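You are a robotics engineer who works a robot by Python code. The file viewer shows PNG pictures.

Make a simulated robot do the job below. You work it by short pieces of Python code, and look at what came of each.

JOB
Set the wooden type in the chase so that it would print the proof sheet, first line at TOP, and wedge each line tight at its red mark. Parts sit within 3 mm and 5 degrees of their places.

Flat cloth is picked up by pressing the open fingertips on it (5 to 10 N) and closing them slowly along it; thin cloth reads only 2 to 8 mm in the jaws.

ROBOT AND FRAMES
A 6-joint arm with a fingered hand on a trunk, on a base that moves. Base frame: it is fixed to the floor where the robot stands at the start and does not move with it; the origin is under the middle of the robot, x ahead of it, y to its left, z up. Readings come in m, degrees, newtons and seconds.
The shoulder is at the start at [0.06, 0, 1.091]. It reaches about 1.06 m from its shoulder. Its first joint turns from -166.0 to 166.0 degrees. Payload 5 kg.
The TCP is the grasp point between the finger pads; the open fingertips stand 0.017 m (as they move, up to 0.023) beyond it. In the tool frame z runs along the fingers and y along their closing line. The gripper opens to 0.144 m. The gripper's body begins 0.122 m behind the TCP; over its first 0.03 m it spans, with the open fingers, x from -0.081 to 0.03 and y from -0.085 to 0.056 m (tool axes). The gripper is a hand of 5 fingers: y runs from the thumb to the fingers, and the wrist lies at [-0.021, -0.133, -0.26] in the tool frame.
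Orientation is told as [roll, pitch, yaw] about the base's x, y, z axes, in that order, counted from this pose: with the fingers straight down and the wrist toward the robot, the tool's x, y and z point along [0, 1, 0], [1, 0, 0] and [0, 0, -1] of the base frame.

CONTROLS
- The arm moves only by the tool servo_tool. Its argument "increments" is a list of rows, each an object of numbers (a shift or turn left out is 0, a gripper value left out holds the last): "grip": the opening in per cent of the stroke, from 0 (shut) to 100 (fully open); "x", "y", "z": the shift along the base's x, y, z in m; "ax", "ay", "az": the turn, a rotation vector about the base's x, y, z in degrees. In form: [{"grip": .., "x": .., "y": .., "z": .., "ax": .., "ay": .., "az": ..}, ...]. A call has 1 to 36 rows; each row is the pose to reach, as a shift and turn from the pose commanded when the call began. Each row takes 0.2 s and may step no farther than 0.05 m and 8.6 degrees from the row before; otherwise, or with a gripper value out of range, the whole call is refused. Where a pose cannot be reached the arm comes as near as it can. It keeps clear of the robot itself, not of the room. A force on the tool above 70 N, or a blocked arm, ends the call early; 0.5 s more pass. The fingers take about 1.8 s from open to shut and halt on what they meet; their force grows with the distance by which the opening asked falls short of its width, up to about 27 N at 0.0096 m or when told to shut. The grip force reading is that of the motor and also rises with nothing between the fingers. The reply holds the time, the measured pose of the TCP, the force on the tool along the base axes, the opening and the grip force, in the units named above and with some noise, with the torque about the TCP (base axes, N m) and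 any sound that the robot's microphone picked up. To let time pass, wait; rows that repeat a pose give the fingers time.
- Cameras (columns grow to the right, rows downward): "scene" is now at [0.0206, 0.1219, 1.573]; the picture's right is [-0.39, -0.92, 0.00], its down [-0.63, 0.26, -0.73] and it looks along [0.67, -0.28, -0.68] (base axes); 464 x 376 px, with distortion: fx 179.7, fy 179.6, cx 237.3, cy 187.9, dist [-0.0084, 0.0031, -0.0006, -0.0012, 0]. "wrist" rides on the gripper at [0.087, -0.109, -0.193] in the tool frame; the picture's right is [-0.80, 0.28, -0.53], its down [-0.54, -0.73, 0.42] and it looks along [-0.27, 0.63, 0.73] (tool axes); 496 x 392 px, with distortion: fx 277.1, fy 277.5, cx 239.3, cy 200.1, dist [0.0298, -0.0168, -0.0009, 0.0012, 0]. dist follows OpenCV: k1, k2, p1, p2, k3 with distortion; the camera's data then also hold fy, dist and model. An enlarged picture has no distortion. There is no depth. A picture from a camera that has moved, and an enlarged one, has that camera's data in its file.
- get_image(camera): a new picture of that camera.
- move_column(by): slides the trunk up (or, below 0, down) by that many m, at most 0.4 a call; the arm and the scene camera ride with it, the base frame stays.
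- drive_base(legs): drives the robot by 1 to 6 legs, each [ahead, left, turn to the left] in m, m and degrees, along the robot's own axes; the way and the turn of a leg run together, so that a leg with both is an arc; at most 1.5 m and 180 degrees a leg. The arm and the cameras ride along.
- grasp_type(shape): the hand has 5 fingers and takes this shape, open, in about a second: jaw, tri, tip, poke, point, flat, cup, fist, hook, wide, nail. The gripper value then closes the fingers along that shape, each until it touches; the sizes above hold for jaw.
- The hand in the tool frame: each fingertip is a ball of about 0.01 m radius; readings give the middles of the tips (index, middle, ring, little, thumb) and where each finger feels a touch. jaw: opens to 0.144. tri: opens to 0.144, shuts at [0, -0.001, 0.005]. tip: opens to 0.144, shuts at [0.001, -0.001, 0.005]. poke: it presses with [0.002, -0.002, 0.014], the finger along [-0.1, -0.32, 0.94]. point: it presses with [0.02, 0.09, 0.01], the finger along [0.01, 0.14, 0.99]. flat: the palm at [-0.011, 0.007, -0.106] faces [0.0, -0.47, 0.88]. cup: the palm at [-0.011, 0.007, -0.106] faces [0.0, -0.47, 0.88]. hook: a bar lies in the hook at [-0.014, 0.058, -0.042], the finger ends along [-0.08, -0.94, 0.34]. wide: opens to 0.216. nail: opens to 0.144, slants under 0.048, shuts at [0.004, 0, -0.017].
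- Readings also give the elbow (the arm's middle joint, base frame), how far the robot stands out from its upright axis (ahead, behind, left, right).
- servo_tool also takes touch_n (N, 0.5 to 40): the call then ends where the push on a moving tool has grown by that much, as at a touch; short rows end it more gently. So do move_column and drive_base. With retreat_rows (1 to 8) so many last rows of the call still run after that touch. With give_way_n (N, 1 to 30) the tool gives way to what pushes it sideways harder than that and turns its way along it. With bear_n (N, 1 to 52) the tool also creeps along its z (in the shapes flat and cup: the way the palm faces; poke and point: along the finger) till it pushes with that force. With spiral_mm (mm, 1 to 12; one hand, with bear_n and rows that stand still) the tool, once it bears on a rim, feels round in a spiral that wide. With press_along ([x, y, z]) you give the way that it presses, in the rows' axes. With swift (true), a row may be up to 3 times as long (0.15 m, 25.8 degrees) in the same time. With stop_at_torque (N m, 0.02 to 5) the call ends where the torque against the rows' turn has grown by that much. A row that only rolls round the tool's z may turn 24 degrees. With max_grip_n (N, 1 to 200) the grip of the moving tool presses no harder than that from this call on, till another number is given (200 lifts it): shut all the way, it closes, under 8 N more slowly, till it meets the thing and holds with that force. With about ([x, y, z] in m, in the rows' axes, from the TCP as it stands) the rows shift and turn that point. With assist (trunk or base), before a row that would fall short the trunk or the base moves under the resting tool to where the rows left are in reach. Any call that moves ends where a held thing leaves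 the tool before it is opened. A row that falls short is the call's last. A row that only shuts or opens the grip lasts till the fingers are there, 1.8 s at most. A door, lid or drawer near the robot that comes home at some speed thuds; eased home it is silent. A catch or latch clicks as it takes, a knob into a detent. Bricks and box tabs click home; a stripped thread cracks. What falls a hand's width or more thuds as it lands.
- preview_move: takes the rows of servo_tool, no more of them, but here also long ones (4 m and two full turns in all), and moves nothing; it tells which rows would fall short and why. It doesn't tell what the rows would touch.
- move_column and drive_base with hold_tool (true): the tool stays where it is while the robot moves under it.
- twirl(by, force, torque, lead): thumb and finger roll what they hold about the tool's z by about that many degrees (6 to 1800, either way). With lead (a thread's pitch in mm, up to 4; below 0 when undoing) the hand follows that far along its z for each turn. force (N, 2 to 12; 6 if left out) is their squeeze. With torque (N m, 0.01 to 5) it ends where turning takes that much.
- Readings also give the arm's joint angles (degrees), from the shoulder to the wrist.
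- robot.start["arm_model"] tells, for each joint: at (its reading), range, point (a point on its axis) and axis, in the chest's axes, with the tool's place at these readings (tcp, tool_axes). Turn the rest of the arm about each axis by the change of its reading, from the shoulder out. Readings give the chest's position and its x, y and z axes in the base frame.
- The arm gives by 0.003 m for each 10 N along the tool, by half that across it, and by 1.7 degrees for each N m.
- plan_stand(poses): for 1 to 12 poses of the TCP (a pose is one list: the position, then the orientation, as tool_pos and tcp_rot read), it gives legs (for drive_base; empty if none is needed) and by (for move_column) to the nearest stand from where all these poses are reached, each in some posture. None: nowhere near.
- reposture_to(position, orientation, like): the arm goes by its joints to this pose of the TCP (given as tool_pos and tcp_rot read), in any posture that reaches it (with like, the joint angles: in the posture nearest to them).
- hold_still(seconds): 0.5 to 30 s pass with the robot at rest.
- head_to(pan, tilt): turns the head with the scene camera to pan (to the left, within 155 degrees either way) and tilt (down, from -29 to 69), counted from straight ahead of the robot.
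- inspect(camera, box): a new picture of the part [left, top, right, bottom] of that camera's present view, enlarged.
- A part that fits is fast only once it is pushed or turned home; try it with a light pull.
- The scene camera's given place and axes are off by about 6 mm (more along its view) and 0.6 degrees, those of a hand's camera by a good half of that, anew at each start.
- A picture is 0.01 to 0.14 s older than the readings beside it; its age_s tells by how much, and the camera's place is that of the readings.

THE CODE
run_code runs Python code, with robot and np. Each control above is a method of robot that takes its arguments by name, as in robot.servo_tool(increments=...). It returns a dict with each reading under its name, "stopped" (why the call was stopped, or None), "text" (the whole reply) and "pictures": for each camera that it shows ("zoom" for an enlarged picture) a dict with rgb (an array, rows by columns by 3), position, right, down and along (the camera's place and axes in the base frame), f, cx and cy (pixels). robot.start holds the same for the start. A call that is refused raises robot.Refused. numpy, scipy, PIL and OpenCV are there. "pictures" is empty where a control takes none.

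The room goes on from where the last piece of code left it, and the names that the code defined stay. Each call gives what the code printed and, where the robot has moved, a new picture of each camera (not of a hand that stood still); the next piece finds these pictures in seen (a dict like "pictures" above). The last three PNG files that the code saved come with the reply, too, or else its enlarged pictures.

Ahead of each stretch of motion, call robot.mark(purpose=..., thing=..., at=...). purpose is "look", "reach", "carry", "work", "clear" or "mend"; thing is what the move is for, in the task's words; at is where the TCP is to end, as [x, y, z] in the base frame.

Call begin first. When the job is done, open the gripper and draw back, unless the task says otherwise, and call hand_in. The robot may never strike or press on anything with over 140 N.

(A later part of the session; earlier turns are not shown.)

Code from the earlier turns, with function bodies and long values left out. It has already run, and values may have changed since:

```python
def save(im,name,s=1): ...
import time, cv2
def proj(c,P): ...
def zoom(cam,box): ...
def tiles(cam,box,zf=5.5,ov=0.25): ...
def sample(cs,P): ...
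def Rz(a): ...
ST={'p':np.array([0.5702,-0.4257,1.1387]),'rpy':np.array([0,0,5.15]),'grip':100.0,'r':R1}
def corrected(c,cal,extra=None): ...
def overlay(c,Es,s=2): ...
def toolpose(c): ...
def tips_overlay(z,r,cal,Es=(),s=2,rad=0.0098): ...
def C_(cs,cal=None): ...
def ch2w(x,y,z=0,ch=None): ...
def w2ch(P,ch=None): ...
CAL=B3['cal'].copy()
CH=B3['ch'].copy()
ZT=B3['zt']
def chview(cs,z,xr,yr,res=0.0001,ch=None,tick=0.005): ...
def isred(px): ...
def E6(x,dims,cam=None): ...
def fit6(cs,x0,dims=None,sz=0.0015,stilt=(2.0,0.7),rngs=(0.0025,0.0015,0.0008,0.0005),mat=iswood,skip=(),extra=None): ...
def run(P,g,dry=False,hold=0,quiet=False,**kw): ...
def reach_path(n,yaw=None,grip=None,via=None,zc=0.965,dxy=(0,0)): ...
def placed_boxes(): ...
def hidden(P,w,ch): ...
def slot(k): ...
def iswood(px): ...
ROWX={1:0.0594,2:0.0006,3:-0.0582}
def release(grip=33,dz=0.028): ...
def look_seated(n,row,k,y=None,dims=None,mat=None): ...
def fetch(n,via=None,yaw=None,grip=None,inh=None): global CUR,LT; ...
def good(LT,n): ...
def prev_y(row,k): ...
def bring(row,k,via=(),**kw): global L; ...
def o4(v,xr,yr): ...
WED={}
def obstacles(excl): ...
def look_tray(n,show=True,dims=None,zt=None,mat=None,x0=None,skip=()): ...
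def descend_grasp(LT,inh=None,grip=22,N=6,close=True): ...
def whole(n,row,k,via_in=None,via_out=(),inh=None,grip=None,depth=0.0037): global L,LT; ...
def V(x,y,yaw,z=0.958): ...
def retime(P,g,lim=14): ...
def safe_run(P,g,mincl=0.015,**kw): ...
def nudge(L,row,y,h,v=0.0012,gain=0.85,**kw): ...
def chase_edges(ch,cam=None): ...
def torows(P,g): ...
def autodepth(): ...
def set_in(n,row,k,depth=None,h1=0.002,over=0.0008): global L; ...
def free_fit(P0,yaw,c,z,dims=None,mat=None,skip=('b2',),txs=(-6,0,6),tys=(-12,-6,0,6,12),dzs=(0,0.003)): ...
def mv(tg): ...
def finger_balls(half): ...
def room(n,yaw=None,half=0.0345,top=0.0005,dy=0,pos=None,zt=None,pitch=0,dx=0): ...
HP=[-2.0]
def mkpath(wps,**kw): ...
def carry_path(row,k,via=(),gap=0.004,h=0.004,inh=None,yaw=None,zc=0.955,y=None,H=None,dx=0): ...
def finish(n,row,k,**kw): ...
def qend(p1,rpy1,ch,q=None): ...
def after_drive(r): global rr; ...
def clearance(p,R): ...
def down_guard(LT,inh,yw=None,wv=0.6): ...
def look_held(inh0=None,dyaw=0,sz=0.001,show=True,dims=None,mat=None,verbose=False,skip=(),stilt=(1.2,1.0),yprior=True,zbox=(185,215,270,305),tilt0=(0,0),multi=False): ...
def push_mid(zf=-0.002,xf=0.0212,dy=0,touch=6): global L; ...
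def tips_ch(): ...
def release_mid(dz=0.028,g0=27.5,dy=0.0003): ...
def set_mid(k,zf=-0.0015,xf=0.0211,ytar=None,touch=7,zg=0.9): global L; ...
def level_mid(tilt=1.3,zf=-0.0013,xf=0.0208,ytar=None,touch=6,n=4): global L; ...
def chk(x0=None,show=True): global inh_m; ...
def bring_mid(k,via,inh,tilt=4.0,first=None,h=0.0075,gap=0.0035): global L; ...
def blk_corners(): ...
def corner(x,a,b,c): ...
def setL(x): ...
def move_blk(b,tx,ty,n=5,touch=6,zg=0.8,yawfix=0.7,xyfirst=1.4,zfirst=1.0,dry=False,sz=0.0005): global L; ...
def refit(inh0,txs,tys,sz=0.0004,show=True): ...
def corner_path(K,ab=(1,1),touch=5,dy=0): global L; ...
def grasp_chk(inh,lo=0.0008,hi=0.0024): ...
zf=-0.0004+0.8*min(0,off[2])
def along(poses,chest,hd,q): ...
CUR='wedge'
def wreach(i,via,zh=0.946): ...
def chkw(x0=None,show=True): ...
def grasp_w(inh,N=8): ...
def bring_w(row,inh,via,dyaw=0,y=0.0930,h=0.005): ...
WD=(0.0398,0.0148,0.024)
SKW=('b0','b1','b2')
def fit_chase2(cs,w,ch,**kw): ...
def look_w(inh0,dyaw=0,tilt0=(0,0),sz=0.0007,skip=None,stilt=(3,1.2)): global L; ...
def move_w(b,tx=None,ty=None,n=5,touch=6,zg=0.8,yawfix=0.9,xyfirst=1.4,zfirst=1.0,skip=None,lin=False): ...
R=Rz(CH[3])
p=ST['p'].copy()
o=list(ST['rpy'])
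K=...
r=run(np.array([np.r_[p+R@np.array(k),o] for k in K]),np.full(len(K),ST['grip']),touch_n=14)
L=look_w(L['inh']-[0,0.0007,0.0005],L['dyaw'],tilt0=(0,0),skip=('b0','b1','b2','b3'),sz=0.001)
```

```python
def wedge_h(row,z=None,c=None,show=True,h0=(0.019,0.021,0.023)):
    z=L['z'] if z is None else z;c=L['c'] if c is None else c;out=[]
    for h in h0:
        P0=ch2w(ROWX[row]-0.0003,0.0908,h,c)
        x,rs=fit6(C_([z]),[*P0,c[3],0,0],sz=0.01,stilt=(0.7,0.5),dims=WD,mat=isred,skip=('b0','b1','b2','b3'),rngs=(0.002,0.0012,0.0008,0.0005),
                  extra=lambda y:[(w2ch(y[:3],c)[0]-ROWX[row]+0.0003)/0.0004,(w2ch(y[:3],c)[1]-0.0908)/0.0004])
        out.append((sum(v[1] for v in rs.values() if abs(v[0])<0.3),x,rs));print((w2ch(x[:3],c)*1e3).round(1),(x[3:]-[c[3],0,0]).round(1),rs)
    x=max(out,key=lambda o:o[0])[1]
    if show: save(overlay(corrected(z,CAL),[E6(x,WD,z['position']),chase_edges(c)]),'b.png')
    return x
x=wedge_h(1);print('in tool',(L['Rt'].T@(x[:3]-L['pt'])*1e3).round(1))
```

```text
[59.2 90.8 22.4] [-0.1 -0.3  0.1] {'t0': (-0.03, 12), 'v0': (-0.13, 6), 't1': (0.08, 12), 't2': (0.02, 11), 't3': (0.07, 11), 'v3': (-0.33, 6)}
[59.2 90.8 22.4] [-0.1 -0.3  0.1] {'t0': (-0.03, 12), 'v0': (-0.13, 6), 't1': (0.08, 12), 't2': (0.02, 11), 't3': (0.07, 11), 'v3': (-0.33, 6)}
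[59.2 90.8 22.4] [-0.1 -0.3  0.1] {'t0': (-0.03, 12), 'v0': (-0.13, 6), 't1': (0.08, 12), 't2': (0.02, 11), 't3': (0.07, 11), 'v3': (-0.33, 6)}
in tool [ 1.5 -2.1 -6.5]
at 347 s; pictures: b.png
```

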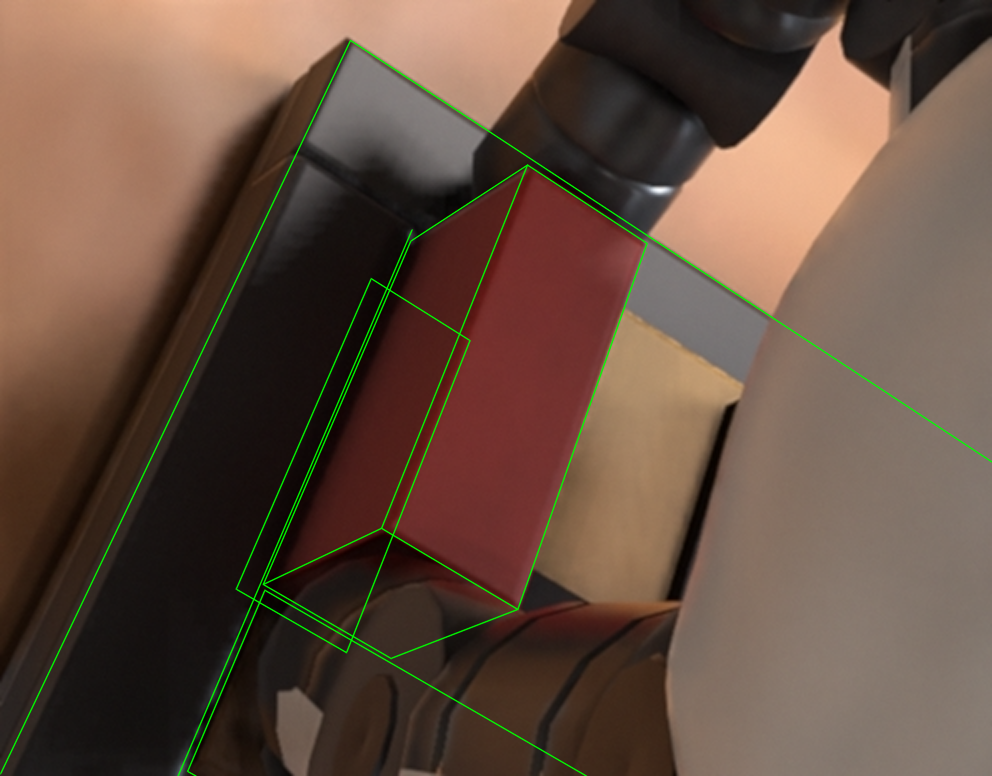

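```python
p=ST['p'].copy();o=list(ST['rpy']);print(p,ST['r']['tool_pos'])
K=[(0,0,0.002),(0,0,0.004),(0,0,0.0055),(0,0,0.0055),(0,0,0.0055)]
r=run(np.array([np.r_[p+R@np.array(k),o] for k in K]),np.full(len(K),ST['grip']));print(r.get('touch'),r.get('mean force'))
L=look_w(np.array([0.0013,-0.0018,-0.005]),0,tilt0=(0,0),skip=('b0','b1','b2','b3'),sz=0.002);x=wedge_h(1);print('in tool',(L['Rt'].T@(x[:3]-L['pt'])*1e3).round(1))
```

```text
[0.8649 0.2515 0.9094] [0.8661, 0.251, 0.9119]
t=347.9 pos [0.8648, 0.2508, 0.9124] rot [0.2, 0.6, 5.3] F [1.8, 1.7, -2.3] w 0.0368 ff 8.3 idx [-0.0002, 0.0277, 0.0062] th [0.0017, -0.0291, 0.0021] stop=None
[[0.0006, 0.0197, 0.006], None, None, None, [0.0007, -0.0202, 0.0027]] [1.73, 2.06, -2.48]
chase d [-0.5 -1.   0.1] 0.01 n 15 maxres 0.25 | tool [ 1.1 -0.2 -4. ] ym -1.4 tilt [-0.5  0.3] yaw in hand -1.00
  bottom [60.18 90.37 -3.93] far [80.1 -4. ] near [40.3 -3.8] yaw -0.09 q 53 {'v3': (-0.37, 5)}
  top [60.3 90.6 20.1] foot [60.1 90.3 -9.4]
[59.4 91.1 21.3] [-0.2 -0.2  0. ] {'t0': (-0.02, 12), 'v0': (-0.08, 6), 't1': (0.09, 12), 't2': (0.05, 10), 'v2': (0.02, 1), 't3': (0.07, 9), 'v3': (-0.31, 6)}
[59.4 91.1 21.3] [-0.2 -0.2  0. ] {'t0': (-0.02, 12), 'v0': (-0.08, 6), 't1': (0.09, 12), 't2': (0.05, 10), 'v2': (0.02, 1), 't3': (0.07, 9), 'v3': (-0.31, 6)}
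[59.4 91.1 21.3] [-0.2 -0.2  0. ] {'t0': (-0.02, 12), 'v0': (-0.08, 6), 't1': (0.09, 12), 't2': (0.05, 10), 'v2': (0.02, 1), 't3': (0.07, 9), 'v3': (-0.31, 6)}
in tool [ 1.6 -1.2 -5.2]
at 348 s; pictures: scene, wrist, a.png, b.png
```

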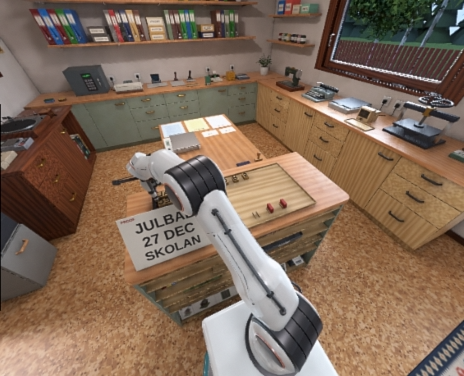

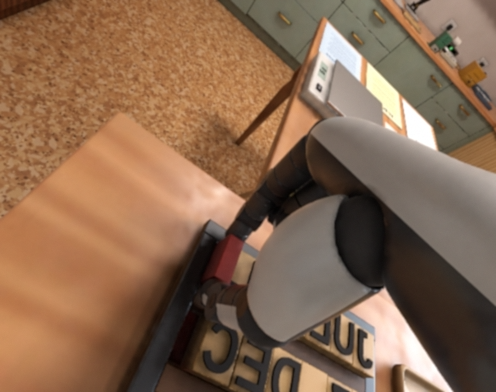

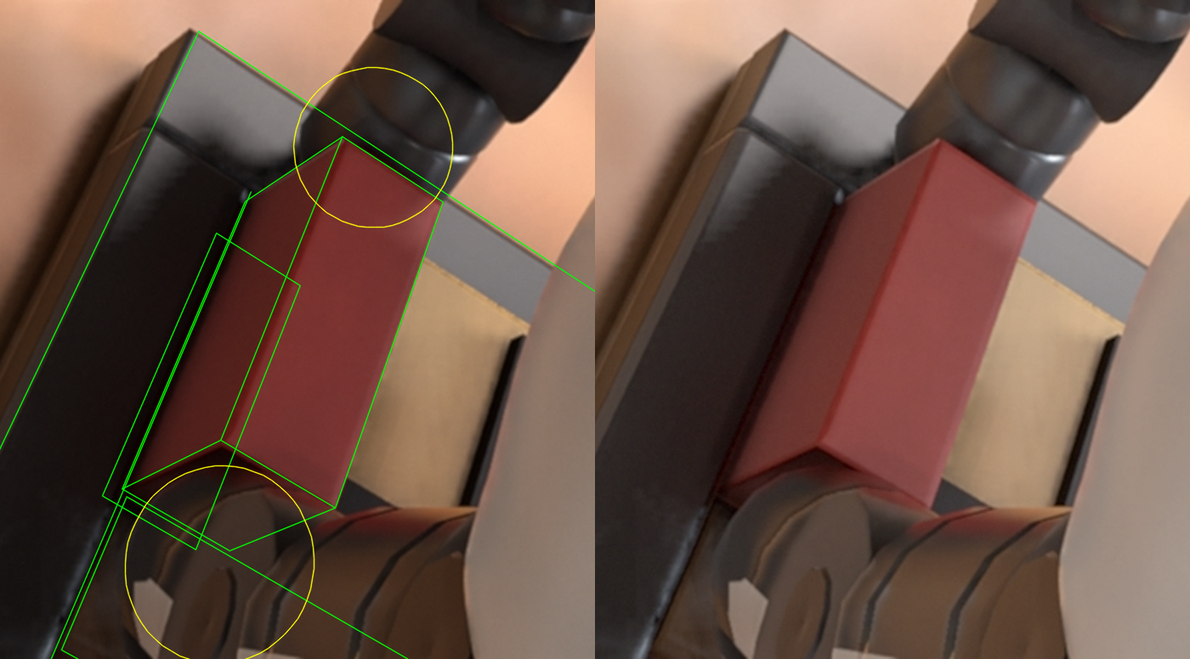

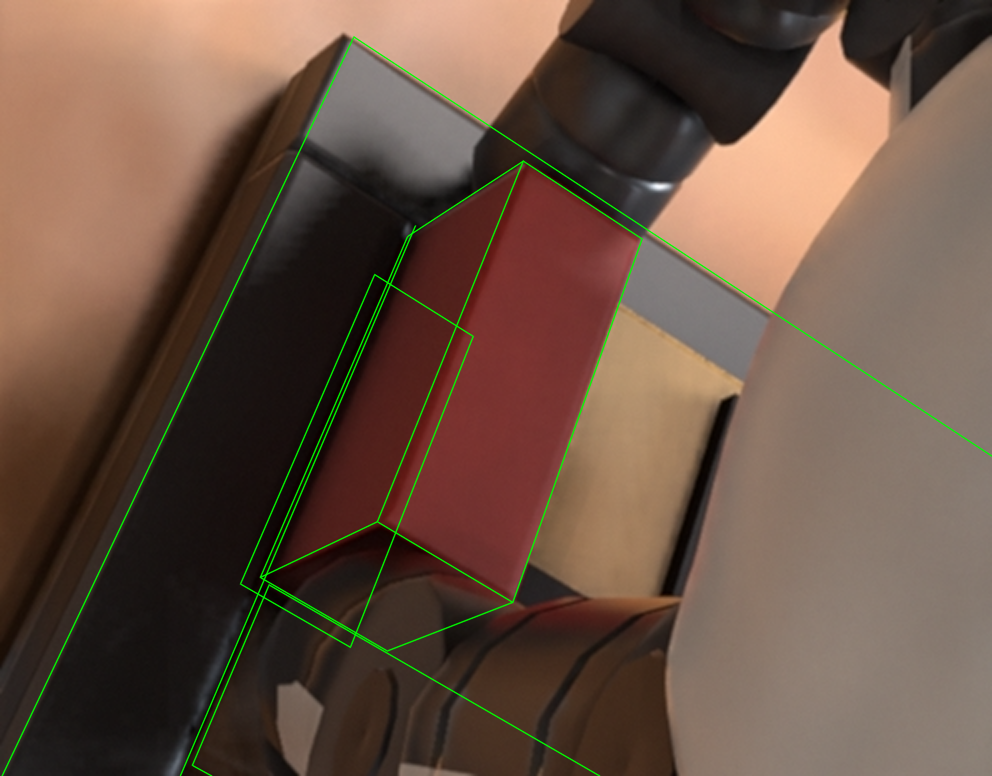

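```python
def over_wedge(row,top=0.0215,dx=0.004,rise_open=33):
    """let go, rise, shut the tips 4 mm over the wedge's top"""
    p=ST['p'].copy();o=list(ST['rpy']);off=np.array(ST['r']['tool_pos'])-p
    cur=w2ch(L['pt'],L['c']);tgt=np.array([ROWX[row]-0.0003+dx,0.0908,top+0.017+0.005]);d=Rz(CH[3])@(tgt-cur);d[2]+=off[2]
    robot.mark(purpose='work',thing=CUR,at=(p+d-[0,0,0.007]).round(4).tolist())
    p0=p+[0,0,off[2]*0.8]
    P=np.array([np.r_[p0,o],np.r_[p0+[0,0,0.003],o],np.r_[p+[0,0,d[2]*0.5],o],np.r_[p+d*[0.1,0.5,0.9],o],np.r_[p+d*[0.6,1,1.03],o],np.r_[p+d*[1,1,1.03],o],np.r_[p+d,o],np.r_[p+d,o]])
    return run(P,np.array([30,rise_open,rise_open,rise_open,24,12,0,0.]))
r=over_wedge(1);print(r['fingertips'],r.get('touch'))
def look_over(row):
    w=corrected(robot.get_image(camera='wrist')['pictures']['wrist'],CAL)
    C=proj(w,np.array([ch2w(a,b) for a in(-0.097,0.097) for b in (-0.115,0.115)]))
    box=[max(0,C[:,0].min()-5),max(0,C[:,1].min()-5),min(400,C[:,0].max()+5),min(392,C[:,1].max()+5)]
    ts=C_(tiles('wrist',box,zf=3.2));c,rc=fit_chase2(ts,w,CH);uv=proj(w,ch2w(ROWX[row],0.091,0.012,c))
    z=zoom('wrist',[uv[0]-48,uv[1]-45,uv[0]+48,uv[1]+45]);pt,Rt=toolpose(z);print('chase d',((c-CH)[:3]*1e3).round(1),'n',sum(v[1] for v in rc.values()),'TCP in chase',(w2ch(pt,c)*1e3).round(1))
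    x=wedge_h(row,z,c);return dict(c=c,z=z,pt=pt,Rt=Rt,x=x,w=w,ts=ts)
LO=look_over(1)
```

```text
t=351.3 pos [0.868, 0.2524, 0.9396] rot [0.2, 0.6, 5.3] F [-1.6, 0.0, -0.4] w 0.0000 ff 8.4 idx [0.0017, 0.0073, 0.0055] th [-0.0004, -0.0095, 0.004] stop=None
[[0.0017, 0.0073, 0.0055], [-0.0117, -0.0047, -0.0737], [-0.0356, -0.0102, -0.0855], [-0.0512, -0.0106, -0.0941], [-0.0004, -0.0095, 0.004]] None
chase d [ 0.3 -0.7 -0.2] n 24 TCP in chase [63.1 90.7 43.5]
[58.9 90.6 22.7] [-0.7 -0.1  0. ] {'t0': (-0.04, 1), 'v0': (-0.0, 5), 't1': (-0.01, 2), 't2': (-0.07, 12), 'v2': (-0.03, 6), 't3': (0.04, 11), 'v3': (0.18, 6)}
[59.1 90.7 23.7] [-1.4 -0.1  0.1] {'v0': (-0.01, 6), 't1': (0.11, 2), 't2': (0.19, 12), 'v2': (-0.07, 6), 't3': (-0.05, 10), 'v3': (-0.26, 6)}
[59.1 90.7 23.9] [-1.5 -0.1  0.1] {'v0': (-0.0, 6), 't1': (0.14, 2), 't2': (0.15, 12), 'v2': (-0.09, 6), 't3': (0.02, 10), 'v3': (-0.26, 5)}
at 351 s; pictures: scene, wrist, b.png
```

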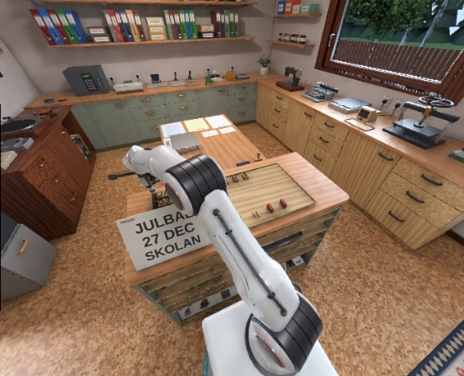

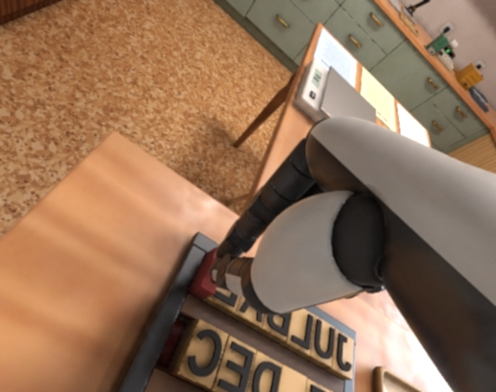

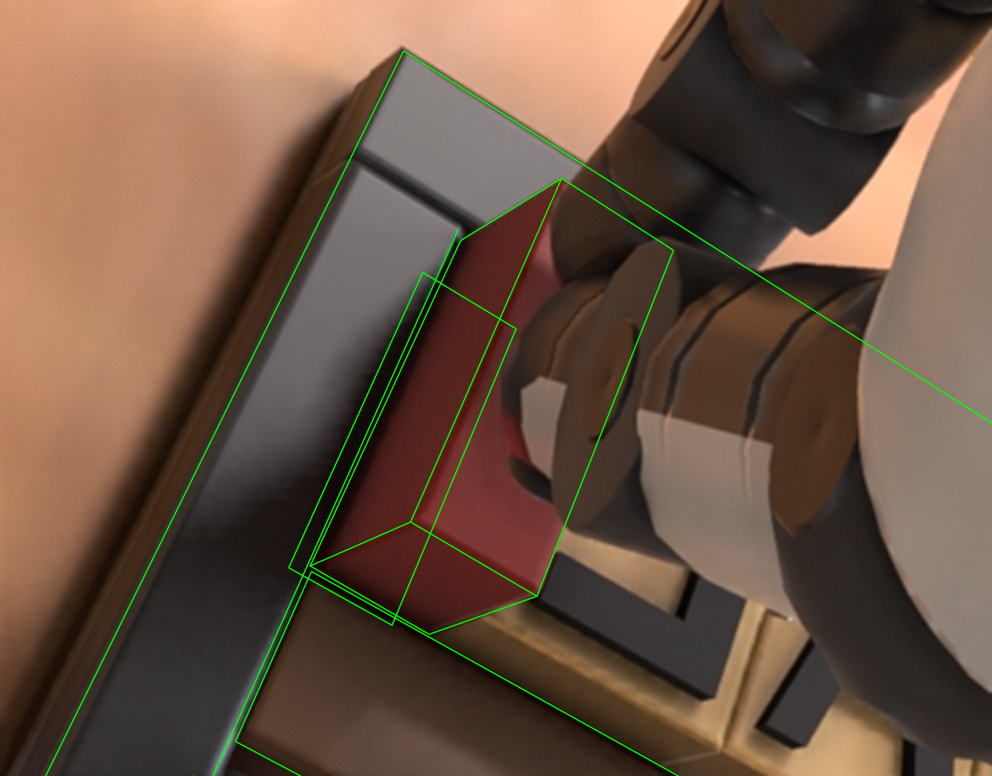

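```python
def press(n=14,step=0.0014,touch=26):
    p=ST['p'].copy();o=list(ST['rpy'])
    P=np.array([np.r_[p-[0,0,step*(i+1)],o] for i in range(n)])
    r=run(P,np.full(n,ST['grip']),touch_n=touch);print(r.get('touch'),r['fingertips'][0],r['fingertips'][4],r['wrist_torque'],'cmd z %.4f'%ST['p'][2]);print(r['text'].split('\ntool_pos')[0],[k for k in r.keys()])
    return r
r=press();LO=look_over(1)
```

```text
t=354.4 pos [0.8705, 0.253, 0.9328] rot [0.2, 0.2, 5.2] F [-5.0, -3.8, 21.1] w 0.0000 ff 7.9 idx [0.0018, 0.0065, 0.0065] th [-0.0002, -0.0101, 0.0043] stop=None
[None, None, None, None, [0.0032, -0.01, 0.0127]] [0.0018, 0.0065, 0.0065] [-0.0002, -0.0101, 0.0043] [0.01, 0.28, -0.01] cmd z 0.9202
time: 354.4 ['stopped', 'text', 'time', 'tool_pos', 'tcp_rot', 'contact_force', 'wrist_torque', 'grip_width', 'finger_force', 'shape', 'fingertips', 'touch', 'joint angles', 'elbow', "joints allow a turn about the tool's z of", 'trunk travel left (down, up)', 'robot x, y, heading', 'stands out', 'chest position', 'chest axes', 'head pan, tilt', 'pictures']
chase d [-0.3  0.6 -0.6] n 21 TCP in chase [64.1 91.  38.5]
[59.2 90.9 24. ] [-0.8 -0.1  0.1] {'v0': (-0.02, 4), 't1': (0.31, 1), 't2': (0.1, 12), 'v2': (-0.02, 6), 't3': (-0.06, 7), 'v3': (-0.16, 6)}
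[59.2 90.9 24. ] [-0.8 -0.1  0.1] {'v0': (-0.02, 4), 't1': (0.31, 1), 't2': (0.09, 12), 'v2': (-0.02, 6), 't3': (-0.07, 7), 'v3': (-0.16, 6)}
[59.2 90.9 24. ] [-0.8 -0.1  0.1] {'v0': (-0.02, 4), 't1': (0.32, 1), 't2': (0.09, 12), 'v2': (-0.02, 6), 't3': (-0.07, 7), 'v3': (-0.16, 6)}
at 354 s; pictures: scene, wrist, b.png
```

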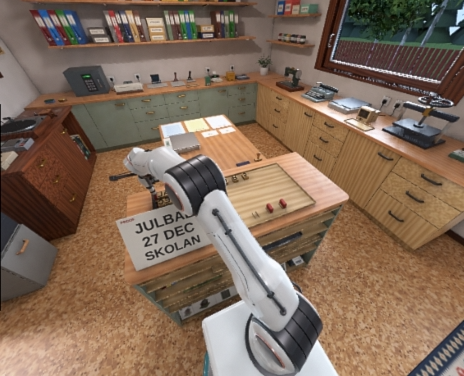

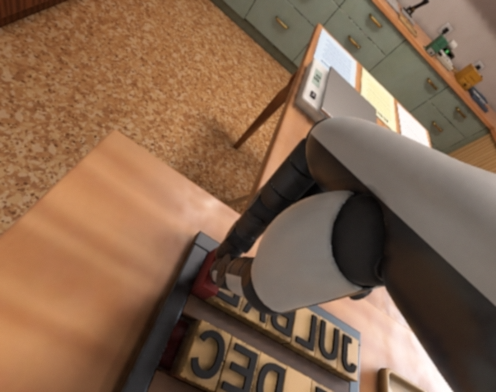

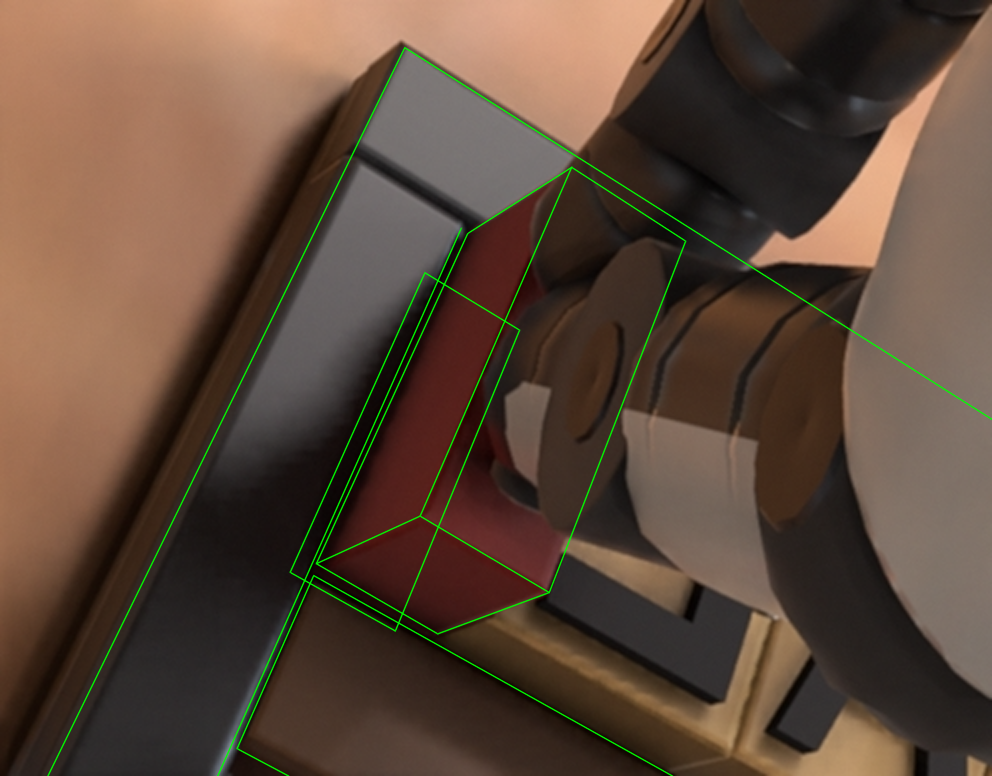

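```python
z=zoom('wrist',[180,255,240,315]);save((255*(z['rgb']/255.)**0.5).astype(np.uint8),'a.png',2)
ts=C_(tiles('wrist',[165,225,365,392],zf=5));c=LO['c']
save(chview(ts,0.0099,(0.0,0.1),(-0.11,0.12),res=0.00016,ch=c,tick=0.01),'b.png')
print(robot.hold_still(seconds=0.6)['text'][:300])
```

```text
time: 355.0
tool_pos: [0.8706, 0.253, 0.9328]
tcp_rot: [0.2, 0.3, 5.2]
contact_force: [-4.5, -4.4, 21.2]
mean force: [-3.8, -4.16, 21.08]
wrist_torque: [0.05, 0.24, 0.0]
grip_width: 0.0
finger_force: 8.4
shape: tip
fingertips: [[0.0018, 0.0065, 0.0065], [-0.0116, -0.0024, -0.0839], [-0.0359, -0.0063
at 355 s; pictures: scene, wrist, a.png, b.png
```

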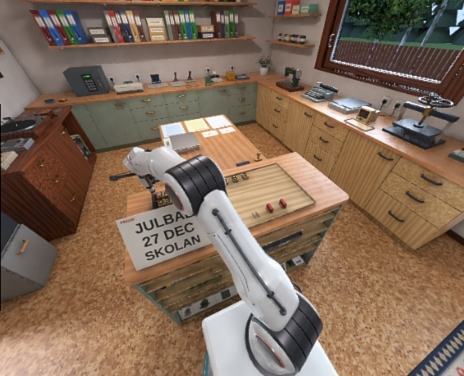

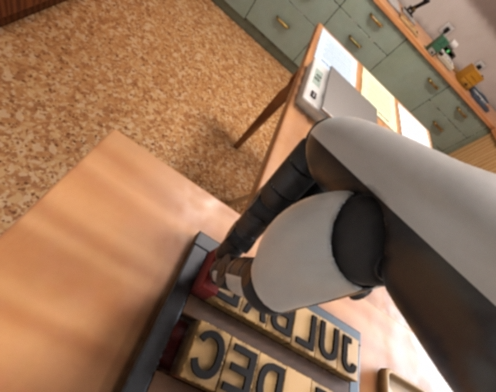

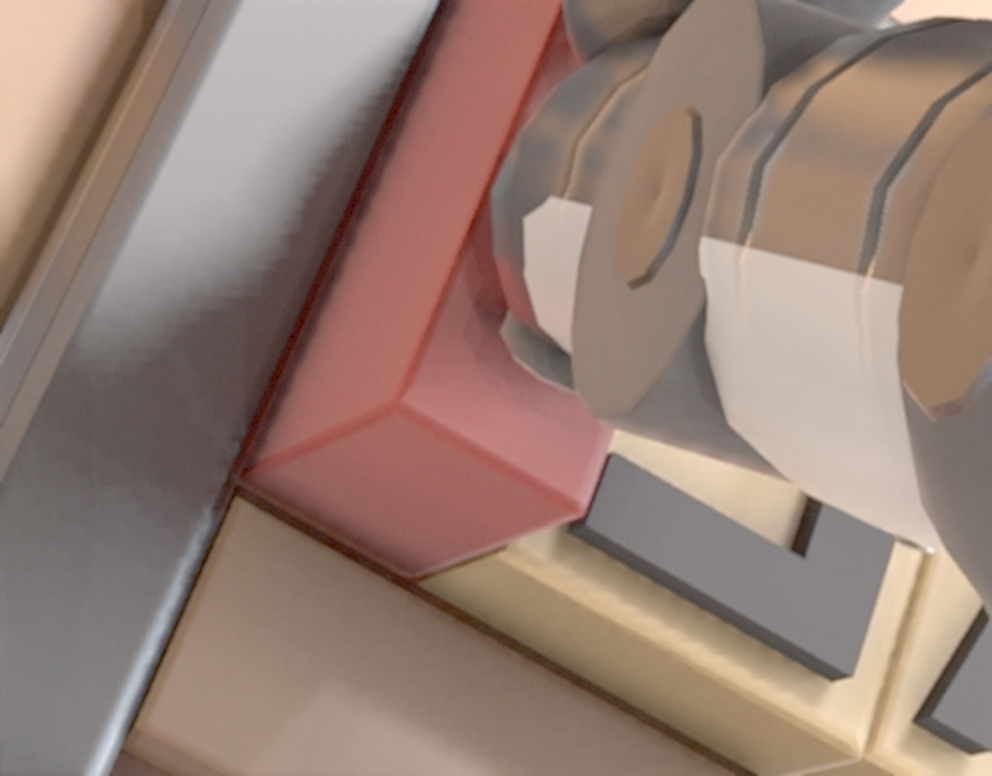

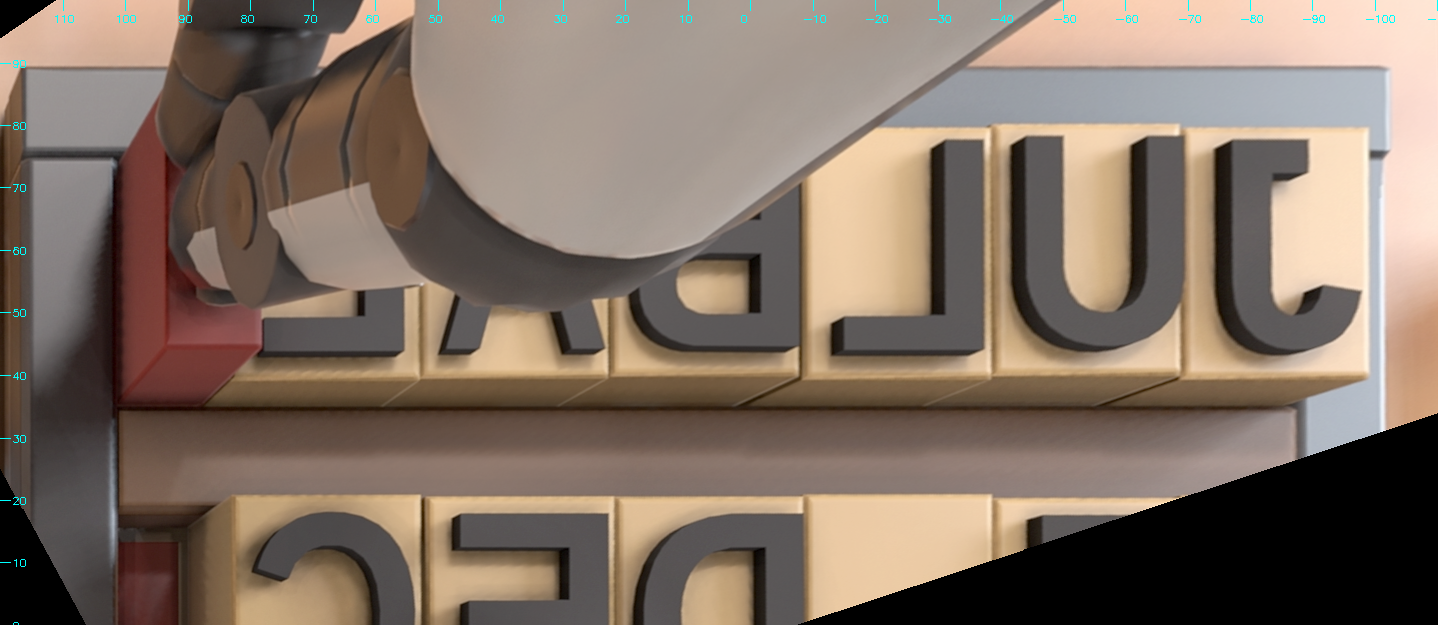

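```python
def near_view(c,cs,row,x=None,yr=(0.06,0.11),zr=(-0.005,0.03),res=0.00007):
    """rectified view of the vertical plane through the row's near faces"""
    x=ROWX[row]-0.0199 if x is None else x
    ys=np.arange(yr[1],yr[0],-res);zs=np.arange(zr[1],zr[0],-res);Zg,Yg=np.meshgrid(zs,ys,indexing='ij')
    Q=c[:3]+np.stack([np.full_like(Zg,x),Yg,Zg],-1)@Rz(c[3]).T
    im=(255*(sample(cs,Q)/255.)**0.55).astype(np.uint8).copy()
    for z_ in np.arange(0,zr[1],0.005):
        r_=int(round((zr[1]-z_)/res));cv2.line(im,(0,r_),(25,r_),(0,255,255),1);cv2.putText(im,'%d'%round(z_*1e3),(28,r_+4),0,0.45,(0,255,255),1)
    for y in np.arange(np.ceil(yr[0]/0.005)*0.005,yr[1],0.005):
        c_=int(round((yr[1]-y)/res));cv2.line(im,(c_,0),(c_,10),(0,255,255),1);cv2.putText(im,'%d'%round(y*1e3),(c_-10,24),0,0.4,(0,255,255),1)
    return im
zA=zoom('wrist',[180,250,245,315]);imA=chview(C_([zA]),0.0,(0.02,0.075),(0.06,0.115),res=0.00008,ch=LO['c'])
p=ST['p'].copy();o=list(ST['rpy'])
P=np.array([np.r_[p+np.array([-0.0022,-0.0018,-0.0095])*(i+1)/6,o] for i in range(6)])
r=run(P,np.full(6,0.),touch_n=16);print(r.get('touch'))
LO=look_over(1);zB=zoom('wrist',[180,250,245,315]);imB=chview(C_([zB]),0.0,(0.02,0.075),(0.06,0.115),res=0.00008,ch=LO['c'])
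save(np.hstack([imA,imB]),'a.png')
```

```text
t=356.4 pos [0.8688, 0.2525, 0.9344] rot [0.9, -0.3, 5.6] F [-0.1, 0.2, 35.7] w 0.0000 ff 7.5 idx [0.0028, 0.007, 0.0064] th [0.0001, -0.0093, 0.0039] stop=None
[[0.0038, 0.0059, 0.0136], None, None, None, [0.0025, -0.0103, 0.0143]]
chase d [-1.2  0.7 -0.1] n 22 TCP in chase [63.5 90.7 38.7]
[59.2 90.8 24.1] [-0.8 -0.1  0.1] {'v0': (-0.03, 4), 't1': (0.2, 1), 't2': (0.09, 12), 'v2': (-0.02, 6), 't3': (-0.0, 7), 'v3': (-0.18, 5)}
[59.2 90.8 24.1] [-0.8 -0.1  0.1] {'v0': (-0.03, 4), 't1': (0.2, 1), 't2': (0.09, 12), 'v2': (-0.02, 6), 't3': (-0.0, 7), 'v3': (-0.18, 5)}
[59.2 90.8 24.2] [-0.9 -0.1  0.1] {'v0': (-0.03, 4), 't1': (0.21, 1), 't2': (0.08, 12), 'v2': (-0.02, 6), 't3': (-0.01, 7), 'v3': (-0.18, 5)}
at 356 s; pictures: scene, wrist, b.png, a.png
```

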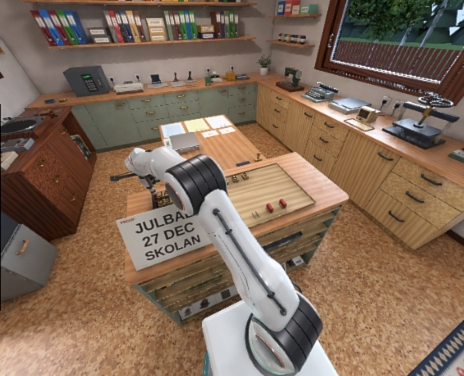

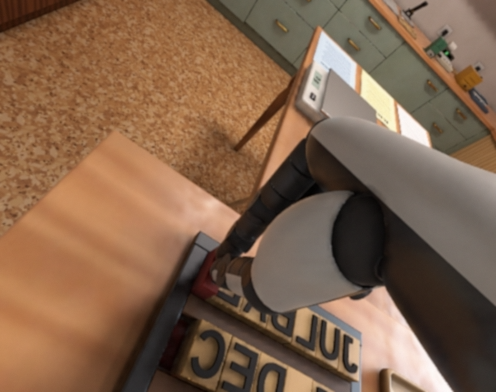

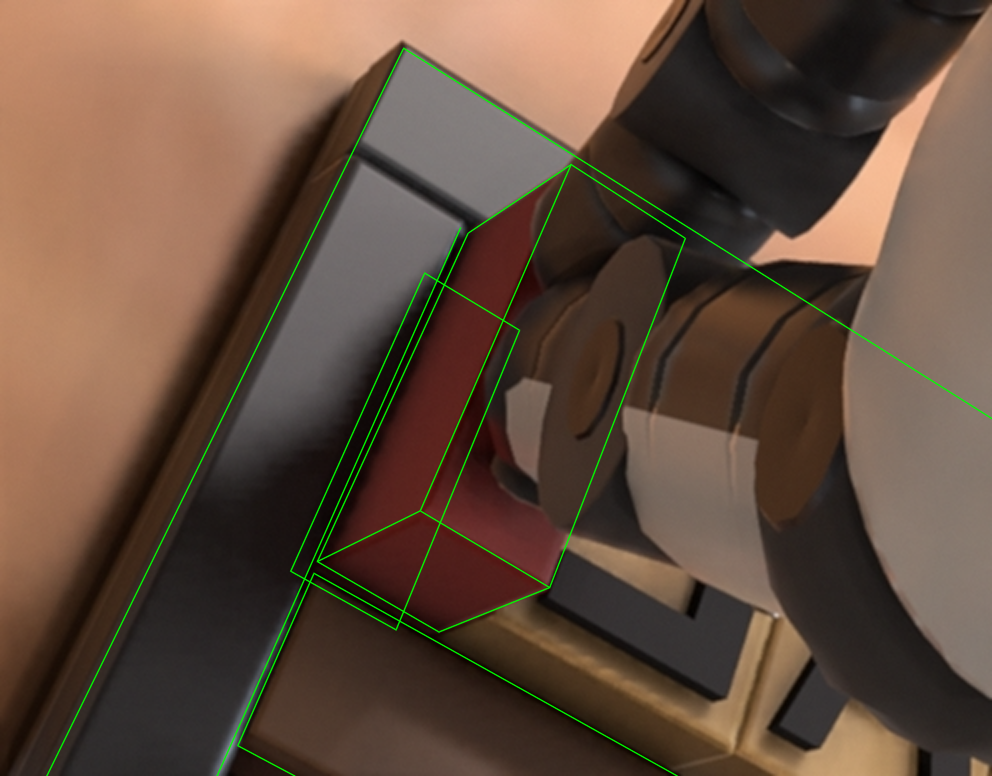

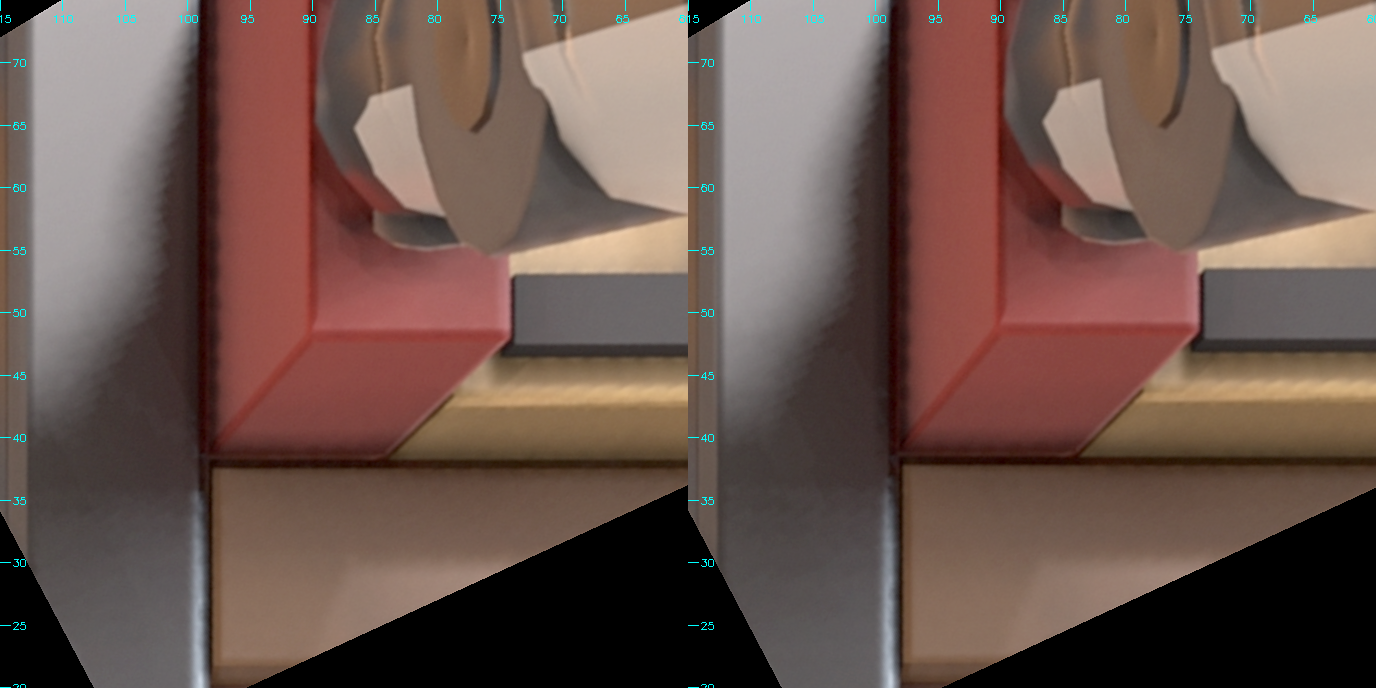

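```python
WVIEW=[zB]
robot.mark(purpose='reach',thing='wedge',at=[0.598,-0.275,0.92])
pm=np.array(ST['r']['tool_pos']);print(ST['p'],pm)
def wreach(i,via,zh=0.948,grip=None):
    x,y,_,yw=WED[i]
    return mkpath(list(via)+[(np.array([x,y,0.974]),yw),(np.array([x,y,zh]),yw)],blend=0.03,grip=grip,gspan=(0.25,0.7))
HP[0]=0.0
via=[V(0.867,0.252,5,0.972),V(0.78,-0.04,4.4,0.975)]
P,g=wreach(1,via,grip=33);safe_run(P,g)
LT=look_tray('w1',dims=WD,zt=0.9195,mat=isred,x0=WED[1]+[0,0,0.0015,0],skip=SKW)
w=corrected(robot.get_image(camera='wrist')['pictures']['wrist'],CAL);print(proj(w,ch2w(0.059,0.091,0.02)),proj(w,WED[2][:3]))
```

```text
[0.8652 0.2512 0.9107] [0.8688 0.2525 0.9344]
rows 18 clear 0.075 ik 0.0000 maxstep 11 end [ 41.   2.   0. 128.  42.  34. -89.]
t=361.2 pos [0.5985, -0.274, 0.9481] rot [-0.2, 0.2, 3.5] F [0.0, -0.2, 0.2] w 0.0454 ff 0.1 idx [0.0002, 0.034, 0.0062] th [0.0005, -0.0356, 0.0038] stop=None
w1 d(mm) [-1.9  0.6 -0.9] in tool [-0.1 -1.2 29.4] dyaw 0.92 camTCP-cmd [-0.6  0.9 -0. ] {'t0': (-0.01, 12), 'v0': (-0.02, 6), 't1': (0.34, 11), 't2': (-0.19, 6), 't3': (-0.18, 12), 'b3': (0.07, 12), 'v3': (0.29, 6)}
[ -49.3633 -163.7097] [276.0719 303.4821]
at 361 s; pictures: scene, wrist, c.png
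```

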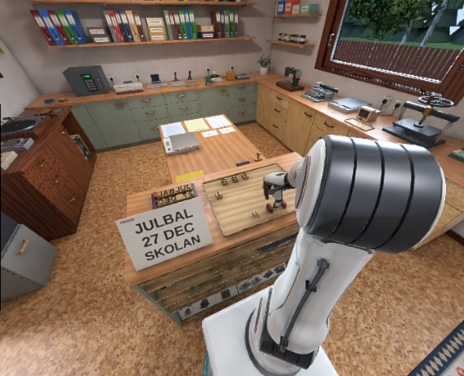

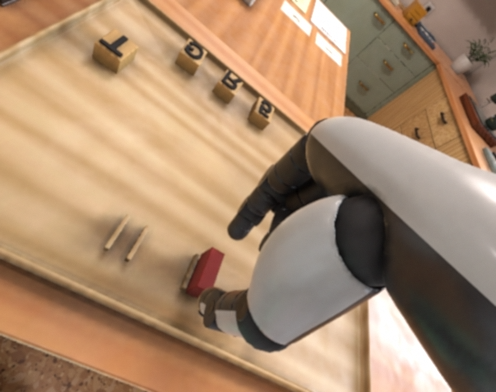

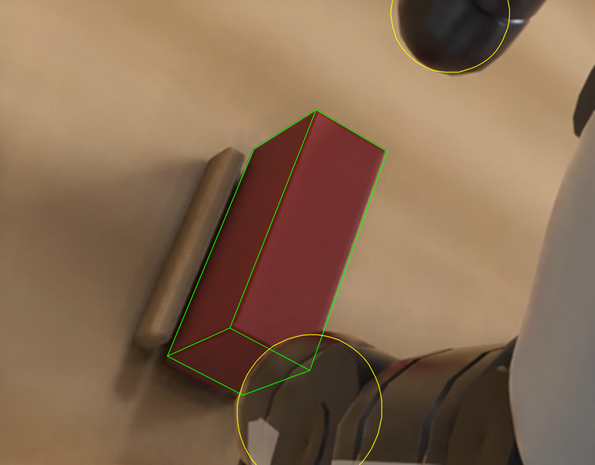

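```python
z=zoom('wrist',[175,240,240,305]);zc_=C_([z])
fr=np.r_[LT['x'][:2],zf if np.isscalar(zf) and zf>0.8 else ZT-0.0196,LT['x'][3]];print(fr,ZT)
im=chview(zc_,0.0,(-0.03,0.045),(-0.03,0.025),res=0.00008,ch=fr);im=(255*(im/255.)**0.75).astype(np.uint8)
cam=Rz(fr[3]).T@(zc_[0]['position']-fr[:3]);print('cam',cam*1e3)
save(im,'a.png')
zs_=zoom('scene',[145,180,205,215]);save(zs_['rgb'],'b.png',2)
```

```text
[ 0.5963 -0.2738  0.8887  4.3633] 0.9083369718470532
cam [-102.9875   84.5003  252.1087]
at 361 s; pictures: a.png, b.png
```

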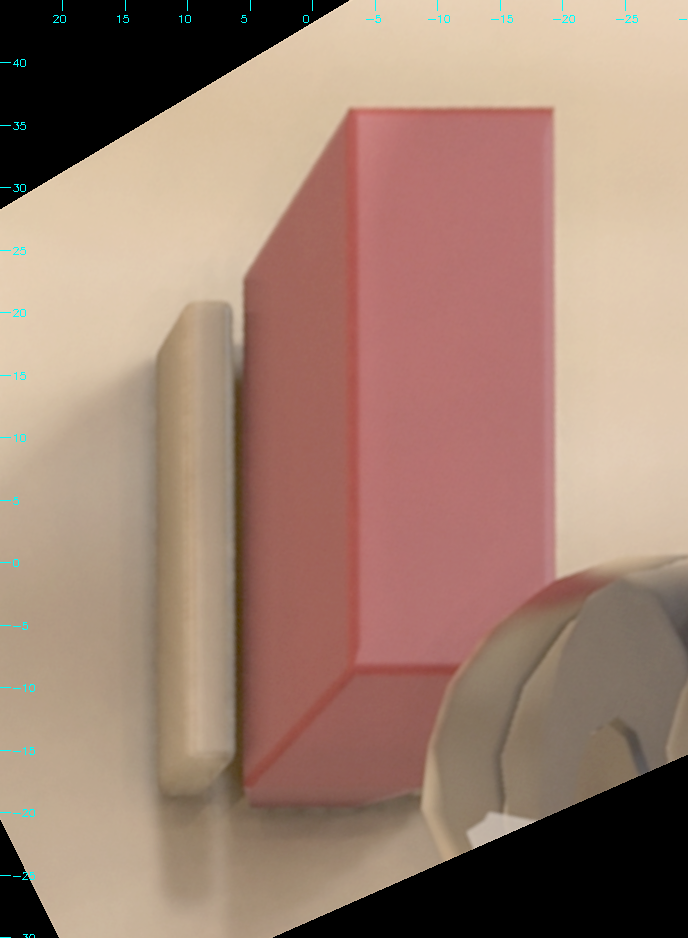

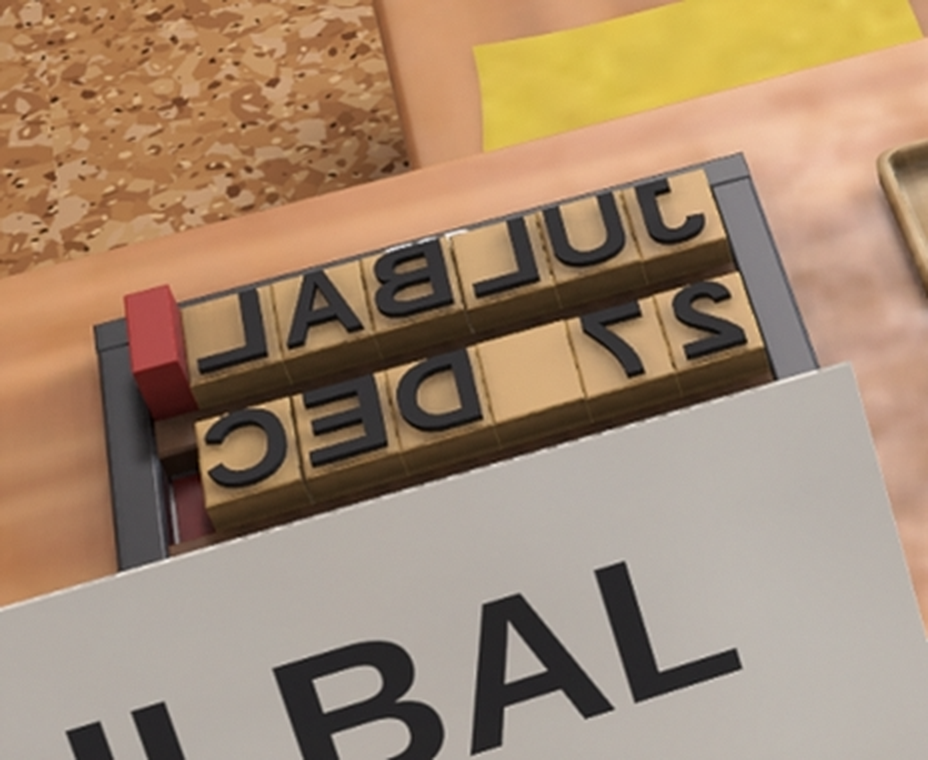

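```python
def scene_near(row,box=None,off=(0,0,0)):
    s=robot.get_image(camera='scene')['pictures']['scene'];uv=proj(s,ch2w(ROWX[row]-0.02,0.075,0.01))
    zs_=[zoom('scene',[uv[0]-38,uv[1]-31,uv[0]+38,uv[1]+31]) for _ in range(4)]
    c=CH.copy();c[:3]+=off
    ims=[near_view(c,[z_],row,yr=(0.03,0.125),zr=(-0.025,0.045),res=0.0001).astype(float) for z_ in zs_]
    return np.mean(ims,0).astype(np.uint8),zs_[0]
im,z0=scene_near(1);save(im,'a.png');print(w2ch(z0['position'])*1e3)
```

```text
[-716.7189  -59.8199  676.5105]
at 361 s; pictures: a.png
```

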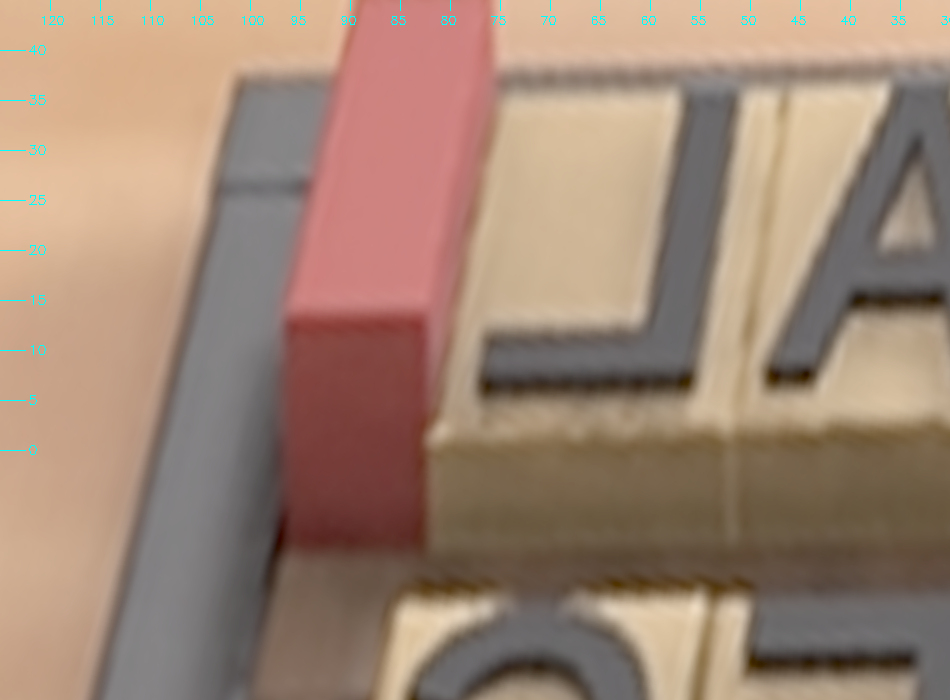

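```python
WD=(0.0396,0.0142,0.025);WH=0.0298
LT=look_tray('w1',dims=WD,zt=0.9185,mat=isred,x0=[0.5963,-0.2738,0.9185,4.4],skip=SKW)
def chkw(x0=None,show=True):
    z=zoom('wrist',(185,215,270,305));pt,Rt=toolpose(z)
    x,rs=fit6(C_([z]),LT['x'] if x0 is None else x0,sz=0.0007,stilt=(0.7,0.5),dims=WD,mat=isred,skip=SKW,rngs=(0.003,0.002,0.001,0.0005));m=Rt.T@(x[:3]-pt)
    print('in tool',(m*1e3).round(1),x[3:].round(1),'TCP z - top %.1f %.1f'%((pt[2]-0.9185)*1e3,(ST['r']['tool_pos'][2]-0.9185)*1e3),rs)
    if show: save(tips_overlay(z,ST['r'],CAL,[E6(x,WD,z['position'])]),'a.png',0.7)
    return m
m=grasp_w(np.array([-0.0007,-0.0008,-0.001]),N=16)
```

```text
w1 d(mm) [ 0.5 -0.2 -0.5] in tool [-0.3 -0.7 30. ] dyaw 1.33 camTCP-cmd [-0.6  0.9 -0. ] {'t0': (0.03, 12), 'v0': (0.12, 6), 't1': (0.02, 11), 't2': (0.21, 6), 't3': (0.27, 12), 'b3': (0.06, 12), 'v3': (-0.41, 6)}
down at [ 0.5982 -0.2741  0.9173] F [0.2, -0.2, -0.7]
in tool [ 0.1  0.3 -0.3] [ 4.9 -0.  -0.3] TCP z - top -0.5 -1.6 {'t0': (-0.04, 12), 'v0': (0.06, 6), 't1': (0.02, 12), 't2': (-0.02, 12), 'v2': (-0.28, 5), 't3': (0.26, 12), 'b3': (0.01, 11), 'v3': (0.0, 6)}
t=364.1 pos [0.5978, -0.275, 0.917] rot [-0.1, 0.4, 5.0] F [0.1, -0.1, -0.7] w 0.0335 ff 15.1 idx [-0.0001, 0.0278, 0.0061] th [-0.0003, -0.0282, 0.0037] stop=None
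[[-0.0008, 0.0196, 0.0055], None, None, None, [0.0002, -0.0203, 0.0042]]
in tool [-0.4  0.5  0.1] [ 4.7  0.1 -0.2] TCP z - top -0.4 -1.5 {'t0': (0.02, 9), 'v0': (0.11, 6), 't1': (0.0, 12), 't2': (-0.09, 3), 't3': (0.18, 12), 'b3': (0.02, 12), 'v3': (-0.16, 4)}
at 364 s; pictures: scene, wrist, c.png, a.png
```

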